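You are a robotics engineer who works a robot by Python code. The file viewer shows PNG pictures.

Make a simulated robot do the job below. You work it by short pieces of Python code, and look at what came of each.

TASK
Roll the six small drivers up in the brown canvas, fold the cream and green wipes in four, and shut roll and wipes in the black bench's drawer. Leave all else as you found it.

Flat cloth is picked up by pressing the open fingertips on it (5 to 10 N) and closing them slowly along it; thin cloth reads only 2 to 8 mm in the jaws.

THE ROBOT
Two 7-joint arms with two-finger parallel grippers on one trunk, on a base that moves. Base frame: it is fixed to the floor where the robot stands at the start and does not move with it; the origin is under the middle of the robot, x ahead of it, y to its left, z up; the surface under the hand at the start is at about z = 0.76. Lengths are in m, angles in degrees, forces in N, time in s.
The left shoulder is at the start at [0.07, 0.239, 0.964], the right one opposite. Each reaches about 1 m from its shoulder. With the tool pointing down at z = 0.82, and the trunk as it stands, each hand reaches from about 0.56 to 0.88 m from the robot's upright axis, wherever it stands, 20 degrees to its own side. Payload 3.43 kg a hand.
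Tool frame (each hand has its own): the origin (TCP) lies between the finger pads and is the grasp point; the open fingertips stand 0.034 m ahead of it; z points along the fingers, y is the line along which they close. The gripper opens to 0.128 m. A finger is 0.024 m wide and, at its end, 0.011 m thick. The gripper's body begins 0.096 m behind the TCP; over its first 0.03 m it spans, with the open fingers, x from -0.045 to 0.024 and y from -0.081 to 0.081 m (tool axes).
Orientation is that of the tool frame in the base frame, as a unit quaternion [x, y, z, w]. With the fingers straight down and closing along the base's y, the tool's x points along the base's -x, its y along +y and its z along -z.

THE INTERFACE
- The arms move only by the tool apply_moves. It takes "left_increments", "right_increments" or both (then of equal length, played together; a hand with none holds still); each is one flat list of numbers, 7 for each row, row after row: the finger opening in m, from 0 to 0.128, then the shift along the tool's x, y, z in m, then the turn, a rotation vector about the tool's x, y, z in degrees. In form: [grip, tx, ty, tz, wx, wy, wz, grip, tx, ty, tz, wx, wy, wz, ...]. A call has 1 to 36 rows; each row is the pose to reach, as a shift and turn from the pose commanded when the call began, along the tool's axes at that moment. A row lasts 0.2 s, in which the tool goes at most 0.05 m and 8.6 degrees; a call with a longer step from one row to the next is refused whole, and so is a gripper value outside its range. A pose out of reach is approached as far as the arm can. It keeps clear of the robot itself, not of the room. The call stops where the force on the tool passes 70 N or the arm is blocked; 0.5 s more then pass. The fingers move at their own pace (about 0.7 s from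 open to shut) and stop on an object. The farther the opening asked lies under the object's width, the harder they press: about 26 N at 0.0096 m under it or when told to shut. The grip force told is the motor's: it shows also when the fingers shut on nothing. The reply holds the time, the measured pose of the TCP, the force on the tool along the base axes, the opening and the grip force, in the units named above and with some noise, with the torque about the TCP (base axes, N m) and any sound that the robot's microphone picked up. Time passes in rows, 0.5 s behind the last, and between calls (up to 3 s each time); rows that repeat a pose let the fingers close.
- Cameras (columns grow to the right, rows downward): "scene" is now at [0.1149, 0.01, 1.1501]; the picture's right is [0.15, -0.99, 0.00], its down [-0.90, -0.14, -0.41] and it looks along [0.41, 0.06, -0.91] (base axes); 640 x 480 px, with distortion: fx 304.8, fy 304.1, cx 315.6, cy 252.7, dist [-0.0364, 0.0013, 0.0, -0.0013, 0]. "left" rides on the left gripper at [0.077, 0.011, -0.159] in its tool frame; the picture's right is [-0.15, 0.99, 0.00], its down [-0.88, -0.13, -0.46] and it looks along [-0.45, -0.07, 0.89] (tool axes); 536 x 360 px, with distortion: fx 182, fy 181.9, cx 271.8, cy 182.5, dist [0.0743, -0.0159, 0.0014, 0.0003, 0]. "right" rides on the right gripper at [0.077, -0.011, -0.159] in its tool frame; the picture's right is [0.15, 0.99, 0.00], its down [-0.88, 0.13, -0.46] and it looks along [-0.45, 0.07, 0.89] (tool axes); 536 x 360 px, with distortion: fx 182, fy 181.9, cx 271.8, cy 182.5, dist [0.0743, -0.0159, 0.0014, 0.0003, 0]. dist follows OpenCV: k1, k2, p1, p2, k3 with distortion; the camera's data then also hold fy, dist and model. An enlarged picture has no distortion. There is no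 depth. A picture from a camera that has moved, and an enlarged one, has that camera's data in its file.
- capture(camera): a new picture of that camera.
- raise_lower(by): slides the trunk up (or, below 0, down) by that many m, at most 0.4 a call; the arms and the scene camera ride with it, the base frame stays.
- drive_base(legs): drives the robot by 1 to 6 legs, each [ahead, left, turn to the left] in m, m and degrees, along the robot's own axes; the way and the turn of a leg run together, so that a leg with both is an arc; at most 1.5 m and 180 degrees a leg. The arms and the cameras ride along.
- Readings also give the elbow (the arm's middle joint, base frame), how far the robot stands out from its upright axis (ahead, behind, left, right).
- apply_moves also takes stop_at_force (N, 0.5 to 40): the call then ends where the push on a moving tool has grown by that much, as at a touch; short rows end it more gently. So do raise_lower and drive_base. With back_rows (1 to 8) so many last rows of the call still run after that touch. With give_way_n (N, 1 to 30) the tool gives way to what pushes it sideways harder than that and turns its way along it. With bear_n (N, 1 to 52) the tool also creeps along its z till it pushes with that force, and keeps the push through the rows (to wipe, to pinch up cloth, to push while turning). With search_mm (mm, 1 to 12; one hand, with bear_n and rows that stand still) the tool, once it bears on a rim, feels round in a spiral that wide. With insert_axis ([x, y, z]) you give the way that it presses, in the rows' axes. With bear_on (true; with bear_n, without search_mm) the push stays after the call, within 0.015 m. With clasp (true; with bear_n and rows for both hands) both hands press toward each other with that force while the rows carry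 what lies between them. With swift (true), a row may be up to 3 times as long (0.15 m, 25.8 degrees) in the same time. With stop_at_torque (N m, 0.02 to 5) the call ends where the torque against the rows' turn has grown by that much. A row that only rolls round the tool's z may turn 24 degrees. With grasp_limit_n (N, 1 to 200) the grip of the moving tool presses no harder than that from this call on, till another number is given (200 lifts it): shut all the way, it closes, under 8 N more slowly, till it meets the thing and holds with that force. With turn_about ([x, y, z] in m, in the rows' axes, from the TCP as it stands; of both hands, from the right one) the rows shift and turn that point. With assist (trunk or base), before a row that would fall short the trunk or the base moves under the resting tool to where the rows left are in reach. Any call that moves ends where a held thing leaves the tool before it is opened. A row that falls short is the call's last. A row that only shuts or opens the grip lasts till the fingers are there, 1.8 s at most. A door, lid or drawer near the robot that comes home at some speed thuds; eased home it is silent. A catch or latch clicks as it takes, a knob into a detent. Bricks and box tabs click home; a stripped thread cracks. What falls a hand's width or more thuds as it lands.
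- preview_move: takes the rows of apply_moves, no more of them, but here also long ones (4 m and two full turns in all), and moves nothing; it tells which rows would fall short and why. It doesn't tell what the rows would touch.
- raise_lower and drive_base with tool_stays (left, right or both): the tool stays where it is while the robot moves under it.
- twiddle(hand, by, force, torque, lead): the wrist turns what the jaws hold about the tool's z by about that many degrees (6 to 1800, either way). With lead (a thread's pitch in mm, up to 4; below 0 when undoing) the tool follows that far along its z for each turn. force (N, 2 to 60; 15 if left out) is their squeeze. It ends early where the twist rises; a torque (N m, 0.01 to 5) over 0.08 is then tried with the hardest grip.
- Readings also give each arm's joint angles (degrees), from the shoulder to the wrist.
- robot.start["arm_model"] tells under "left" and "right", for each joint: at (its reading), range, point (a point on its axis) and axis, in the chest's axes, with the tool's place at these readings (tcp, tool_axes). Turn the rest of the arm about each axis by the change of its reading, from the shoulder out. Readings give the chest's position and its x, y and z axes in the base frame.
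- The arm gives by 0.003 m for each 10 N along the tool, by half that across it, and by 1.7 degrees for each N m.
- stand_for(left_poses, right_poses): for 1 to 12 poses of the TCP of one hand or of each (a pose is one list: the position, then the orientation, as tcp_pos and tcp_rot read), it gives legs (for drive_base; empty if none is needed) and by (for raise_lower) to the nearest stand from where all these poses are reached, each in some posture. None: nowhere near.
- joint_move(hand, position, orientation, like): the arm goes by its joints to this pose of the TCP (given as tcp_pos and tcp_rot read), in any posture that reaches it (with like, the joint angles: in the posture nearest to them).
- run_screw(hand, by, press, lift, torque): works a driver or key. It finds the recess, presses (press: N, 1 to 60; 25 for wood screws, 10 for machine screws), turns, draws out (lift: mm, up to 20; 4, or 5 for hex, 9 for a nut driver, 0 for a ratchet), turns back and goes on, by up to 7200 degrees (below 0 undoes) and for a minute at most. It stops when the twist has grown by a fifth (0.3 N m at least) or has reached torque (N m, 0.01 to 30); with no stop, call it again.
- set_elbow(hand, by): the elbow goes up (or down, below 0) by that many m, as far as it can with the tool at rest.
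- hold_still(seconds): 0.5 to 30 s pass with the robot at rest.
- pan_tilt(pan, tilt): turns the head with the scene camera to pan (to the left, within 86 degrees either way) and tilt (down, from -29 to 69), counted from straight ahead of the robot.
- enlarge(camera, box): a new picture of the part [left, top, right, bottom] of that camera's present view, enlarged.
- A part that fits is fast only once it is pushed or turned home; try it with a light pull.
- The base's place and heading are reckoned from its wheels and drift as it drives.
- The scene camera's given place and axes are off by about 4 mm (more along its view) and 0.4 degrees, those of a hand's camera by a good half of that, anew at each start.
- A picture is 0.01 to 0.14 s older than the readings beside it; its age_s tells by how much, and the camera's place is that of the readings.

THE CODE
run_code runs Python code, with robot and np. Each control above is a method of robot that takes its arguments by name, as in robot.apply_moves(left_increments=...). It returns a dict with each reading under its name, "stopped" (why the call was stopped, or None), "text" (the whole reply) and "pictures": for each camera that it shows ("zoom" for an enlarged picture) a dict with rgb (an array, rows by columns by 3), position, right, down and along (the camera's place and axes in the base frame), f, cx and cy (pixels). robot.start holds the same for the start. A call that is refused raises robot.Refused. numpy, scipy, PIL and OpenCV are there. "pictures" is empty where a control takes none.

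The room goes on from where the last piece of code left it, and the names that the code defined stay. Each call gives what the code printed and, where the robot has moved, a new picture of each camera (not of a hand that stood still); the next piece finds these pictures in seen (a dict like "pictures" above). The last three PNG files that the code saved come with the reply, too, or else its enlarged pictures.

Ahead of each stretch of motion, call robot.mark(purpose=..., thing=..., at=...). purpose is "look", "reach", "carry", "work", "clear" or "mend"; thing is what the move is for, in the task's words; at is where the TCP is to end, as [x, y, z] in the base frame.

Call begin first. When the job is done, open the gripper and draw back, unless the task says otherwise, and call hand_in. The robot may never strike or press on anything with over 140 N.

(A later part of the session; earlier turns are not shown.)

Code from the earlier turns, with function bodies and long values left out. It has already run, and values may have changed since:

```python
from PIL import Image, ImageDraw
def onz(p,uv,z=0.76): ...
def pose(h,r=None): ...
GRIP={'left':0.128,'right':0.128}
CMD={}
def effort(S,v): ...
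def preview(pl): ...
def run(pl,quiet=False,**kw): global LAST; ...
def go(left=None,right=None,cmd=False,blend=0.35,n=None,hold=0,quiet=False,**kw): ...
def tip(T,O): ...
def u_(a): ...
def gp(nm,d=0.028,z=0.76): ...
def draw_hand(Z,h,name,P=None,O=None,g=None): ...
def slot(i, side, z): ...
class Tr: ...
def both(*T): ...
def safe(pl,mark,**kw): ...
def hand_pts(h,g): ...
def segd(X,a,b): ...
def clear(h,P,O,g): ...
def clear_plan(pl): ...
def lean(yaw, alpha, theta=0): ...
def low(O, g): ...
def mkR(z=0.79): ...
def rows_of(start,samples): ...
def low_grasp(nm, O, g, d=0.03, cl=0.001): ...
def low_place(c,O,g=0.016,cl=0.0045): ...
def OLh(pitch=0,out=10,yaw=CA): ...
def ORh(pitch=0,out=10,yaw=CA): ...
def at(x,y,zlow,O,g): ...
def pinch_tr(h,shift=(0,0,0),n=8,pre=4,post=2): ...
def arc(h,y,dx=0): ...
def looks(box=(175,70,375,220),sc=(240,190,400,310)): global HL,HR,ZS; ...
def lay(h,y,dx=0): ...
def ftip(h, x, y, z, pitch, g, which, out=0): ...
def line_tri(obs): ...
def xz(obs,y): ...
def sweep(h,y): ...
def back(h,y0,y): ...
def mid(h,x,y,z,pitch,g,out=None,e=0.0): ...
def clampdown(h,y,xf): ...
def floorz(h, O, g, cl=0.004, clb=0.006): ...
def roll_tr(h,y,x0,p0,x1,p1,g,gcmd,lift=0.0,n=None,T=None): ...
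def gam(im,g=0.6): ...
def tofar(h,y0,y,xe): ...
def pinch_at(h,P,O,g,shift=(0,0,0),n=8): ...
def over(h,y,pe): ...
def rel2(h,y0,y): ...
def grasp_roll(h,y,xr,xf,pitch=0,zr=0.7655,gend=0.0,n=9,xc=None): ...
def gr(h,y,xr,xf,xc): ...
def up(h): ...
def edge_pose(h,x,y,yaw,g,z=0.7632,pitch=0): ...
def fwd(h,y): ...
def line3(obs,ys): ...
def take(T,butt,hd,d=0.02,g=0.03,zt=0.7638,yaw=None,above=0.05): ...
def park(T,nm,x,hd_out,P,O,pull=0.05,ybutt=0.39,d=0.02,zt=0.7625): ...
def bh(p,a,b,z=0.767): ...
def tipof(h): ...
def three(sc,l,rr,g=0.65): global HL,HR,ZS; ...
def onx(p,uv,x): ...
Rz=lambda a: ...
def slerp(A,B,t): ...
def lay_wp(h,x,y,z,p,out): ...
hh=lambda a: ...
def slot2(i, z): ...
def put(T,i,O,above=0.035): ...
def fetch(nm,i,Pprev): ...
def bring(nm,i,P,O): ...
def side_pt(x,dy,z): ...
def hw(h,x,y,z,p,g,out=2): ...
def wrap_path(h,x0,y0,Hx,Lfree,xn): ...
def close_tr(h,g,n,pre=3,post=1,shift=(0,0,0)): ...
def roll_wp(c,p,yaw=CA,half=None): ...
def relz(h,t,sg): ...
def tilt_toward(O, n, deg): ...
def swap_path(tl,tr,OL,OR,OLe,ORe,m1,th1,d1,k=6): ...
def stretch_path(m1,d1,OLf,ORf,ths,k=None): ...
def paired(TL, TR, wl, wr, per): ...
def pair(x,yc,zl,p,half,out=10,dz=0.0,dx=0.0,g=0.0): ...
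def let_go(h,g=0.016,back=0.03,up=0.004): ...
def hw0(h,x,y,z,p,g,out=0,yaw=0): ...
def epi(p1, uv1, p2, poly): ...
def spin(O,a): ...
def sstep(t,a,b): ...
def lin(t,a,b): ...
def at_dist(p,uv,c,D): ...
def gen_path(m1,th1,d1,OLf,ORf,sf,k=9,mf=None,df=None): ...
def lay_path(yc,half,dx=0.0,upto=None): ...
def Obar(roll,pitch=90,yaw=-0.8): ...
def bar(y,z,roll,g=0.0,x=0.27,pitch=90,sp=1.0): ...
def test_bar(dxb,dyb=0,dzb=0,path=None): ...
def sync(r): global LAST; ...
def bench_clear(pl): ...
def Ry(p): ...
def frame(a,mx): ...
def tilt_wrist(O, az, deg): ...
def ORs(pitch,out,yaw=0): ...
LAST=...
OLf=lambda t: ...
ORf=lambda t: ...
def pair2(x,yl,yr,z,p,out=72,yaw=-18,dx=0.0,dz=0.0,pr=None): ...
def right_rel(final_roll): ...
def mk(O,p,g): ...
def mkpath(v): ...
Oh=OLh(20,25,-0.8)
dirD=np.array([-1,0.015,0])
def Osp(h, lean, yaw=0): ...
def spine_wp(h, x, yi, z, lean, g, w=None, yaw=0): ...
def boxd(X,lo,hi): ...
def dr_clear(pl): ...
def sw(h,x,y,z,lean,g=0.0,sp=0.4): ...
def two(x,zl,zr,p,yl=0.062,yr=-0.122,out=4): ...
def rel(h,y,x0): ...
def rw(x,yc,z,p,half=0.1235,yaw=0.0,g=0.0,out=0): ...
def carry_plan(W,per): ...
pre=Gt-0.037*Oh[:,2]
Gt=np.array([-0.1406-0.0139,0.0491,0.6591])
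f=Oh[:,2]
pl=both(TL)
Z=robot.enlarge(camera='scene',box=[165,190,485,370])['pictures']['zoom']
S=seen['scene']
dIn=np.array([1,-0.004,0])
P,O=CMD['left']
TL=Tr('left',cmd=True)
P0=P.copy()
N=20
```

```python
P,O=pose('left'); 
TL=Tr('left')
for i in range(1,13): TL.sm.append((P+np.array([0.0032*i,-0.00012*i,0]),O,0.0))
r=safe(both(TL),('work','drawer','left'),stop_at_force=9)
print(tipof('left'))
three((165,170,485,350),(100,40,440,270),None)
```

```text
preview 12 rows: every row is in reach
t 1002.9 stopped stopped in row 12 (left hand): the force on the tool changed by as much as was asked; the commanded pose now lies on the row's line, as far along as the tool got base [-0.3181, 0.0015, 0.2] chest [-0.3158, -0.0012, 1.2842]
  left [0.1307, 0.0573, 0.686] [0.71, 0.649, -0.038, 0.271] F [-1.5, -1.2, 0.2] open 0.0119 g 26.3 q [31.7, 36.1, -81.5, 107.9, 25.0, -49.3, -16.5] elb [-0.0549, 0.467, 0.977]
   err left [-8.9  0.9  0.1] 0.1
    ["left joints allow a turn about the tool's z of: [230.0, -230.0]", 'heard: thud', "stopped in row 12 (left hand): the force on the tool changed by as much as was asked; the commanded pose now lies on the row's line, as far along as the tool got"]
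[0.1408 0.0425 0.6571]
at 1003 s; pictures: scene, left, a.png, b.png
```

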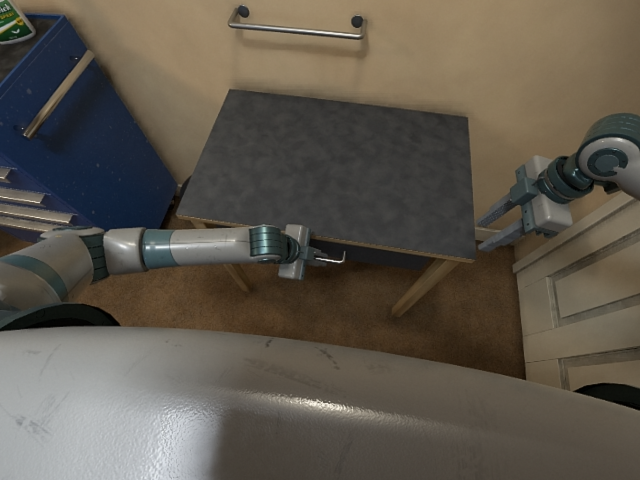

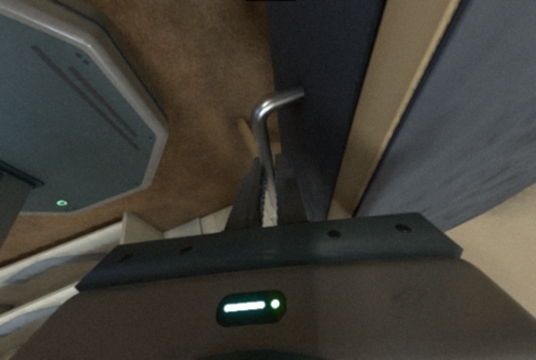

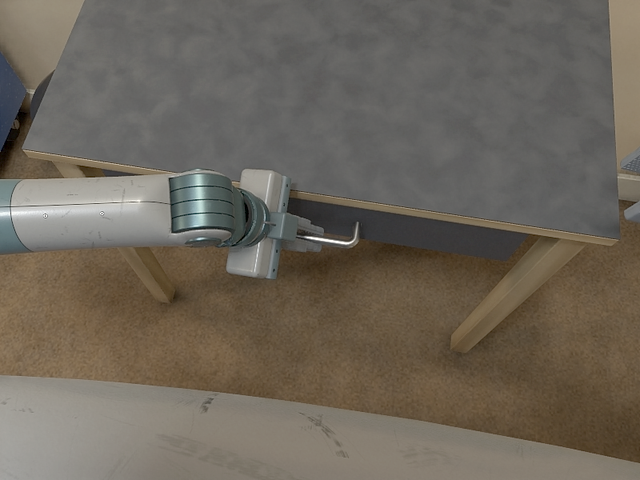

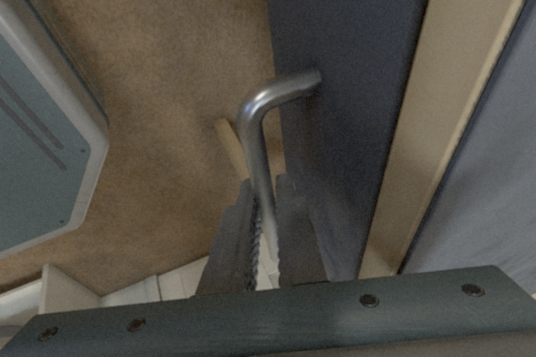

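```python
robot.mark(purpose='work',thing='drawer',at=[float(x) for x in pose('left')[0]+[0.0015,0,0]])
P,O=pose('left'); d=O.T@np.array([0.0015,0,0])
r=robot.apply_moves(left_increments=[0.0,*map(float,d),0,0,0]*3); LAST={**LAST,**r}
print(r['text']); print(tipof('left'))
```

```text
t: 1003.6
left_tcp_pos: [0.1307, 0.0573, 0.686]
left_tcp_rot: [0.71, 0.649, -0.038, 0.271]
left_force: [-3.6, -1.4, 0.1]
left_mean force: [-3.22, -1.17, -0.01]
left_torque: [0.0, -0.15, 0.19]
left_opening: 0.0119
left_grasp_force: 26.2
left_joint angles: [31.8, 36.2, -81.5, 107.8, 25.1, -49.1, -16.6]
left_elbow: [-0.0549, 0.467, 0.977]
right_tcp_pos: [0.1405, -0.2959, 0.9332]
right_tcp_rot: [-0.703, 0.705, 0.065, 0.062]
right_force: [-1.0, 1.4, 0.5]
right_mean force: [-1.1, 1.37, 0.27]
right_torque: [-0.26, -0.21, -0.03]
right_opening: 0.0489
right_grasp_force: 0.1
right_joint angles: [54.2, 63.3, -66.2, 125.4, 77.9, -83.0, -31.5]
right_elbow: [-0.063, -0.608, 1.167]
left joints allow a turn about the tool's z of: [230.0, -230.0]
trunk travel left (down, up): [-0.765, 0.175]
robot x, y, heading: [-0.3183, 0.0014, 0.2]
stands out: [0.53, 0.3, 0.54, 0.69]
chest position: [-0.3168, -0.0015, 1.2842]
chest axes: [[1.0, 0.0029, -0.0027], [-0.0029, 1.0, 0.0009], [0.0027, -0.0009, 1.0]]
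head pan, tilt: [8.8, 65.4]
[0.1408 0.0425 0.6571]
at 1004 s; pictures: scene
```

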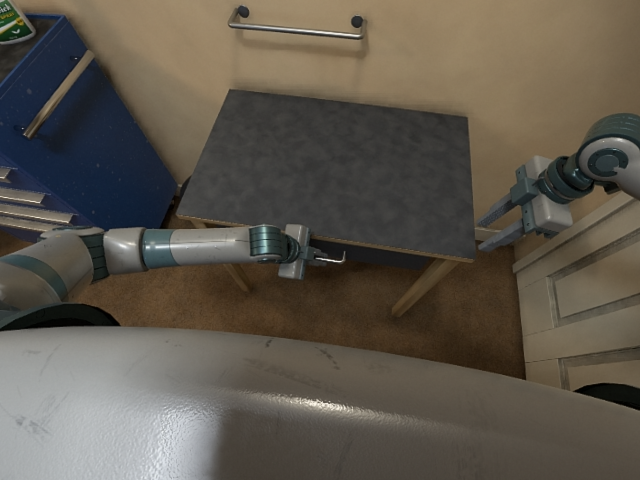

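```python
P,O=pose('left'); f=O[:,2]; GRIP['left']=0.0
CMD['left']=(P+np.array([0.001,0,0]),O)
TL=Tr('left',cmd=True)
TL.to([(P,O,0.025)],n=1).wait(1)
TL.to([(P-0.042*f,O,0.025),hw0('left',0.09,0.11,0.765,12,0.035,25,0),hw0('left',0.07,0.25,0.86,0,0.05,15,0)],n=11)
pl=both(TL); print(bench_clear(pl) if 'bench_clear' in globals() else '')
r=safe(pl,('clear','drawer','left'))
print(tipof('left'))
three((165,170,485,350),(0,0,536,360),(0,0,536,360))
```

```text
{'left': (np.float64(0.0), np.float64(0.0013))}
preview 13 rows: every row is in reach
t 1007.0 stopped None base [-0.3183, 0.0014, 0.2] chest [-0.3164, -0.0004, 1.2842]
  left [0.0706, 0.2596, 0.8925] [0.703, 0.699, -0.093, 0.094] F [0.5, -0.2, -0.4] open 0.0502 g 0.0 q [50.9, 66.1, -75.5, 134.4, 69.8, -71.3, -24.3] elb [-0.089, 0.618, 1.163]
   err left [ 0.6  0.8 -0.3] 0.4
    ["left joints allow a turn about the tool's z of: [150.0, -200.0]"]
[0.0706 0.2507 0.8597]
at 1007 s; pictures: scene, left, a.png, b.png, c.png
```

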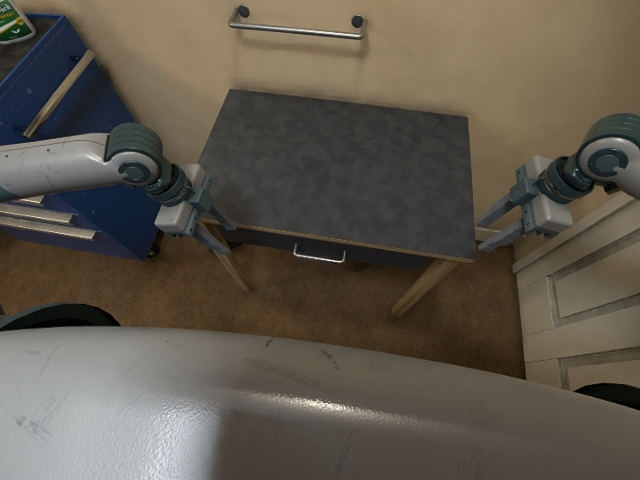

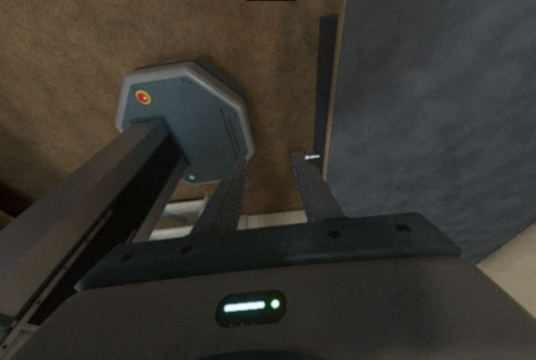

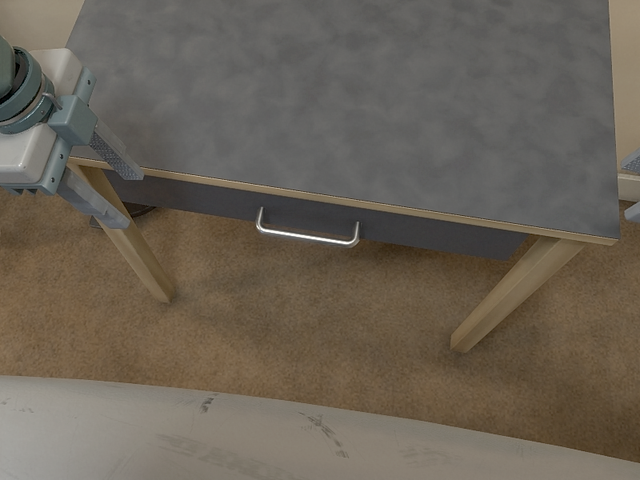

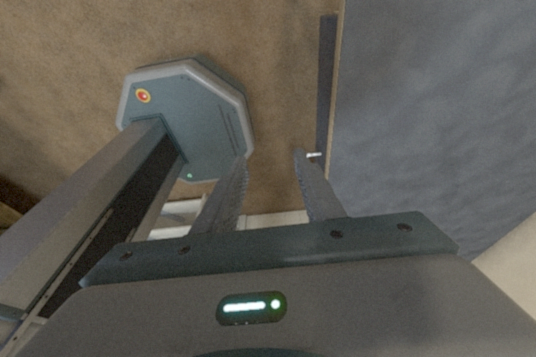

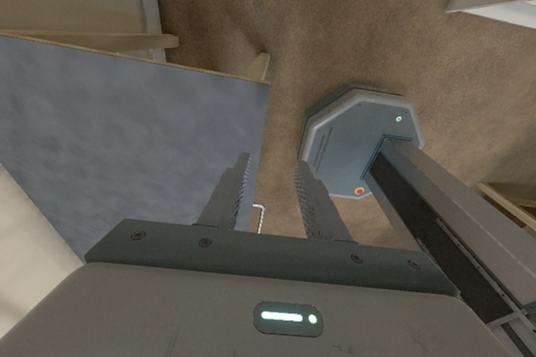

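Request:
hand_in()

```text
Handed in.
```

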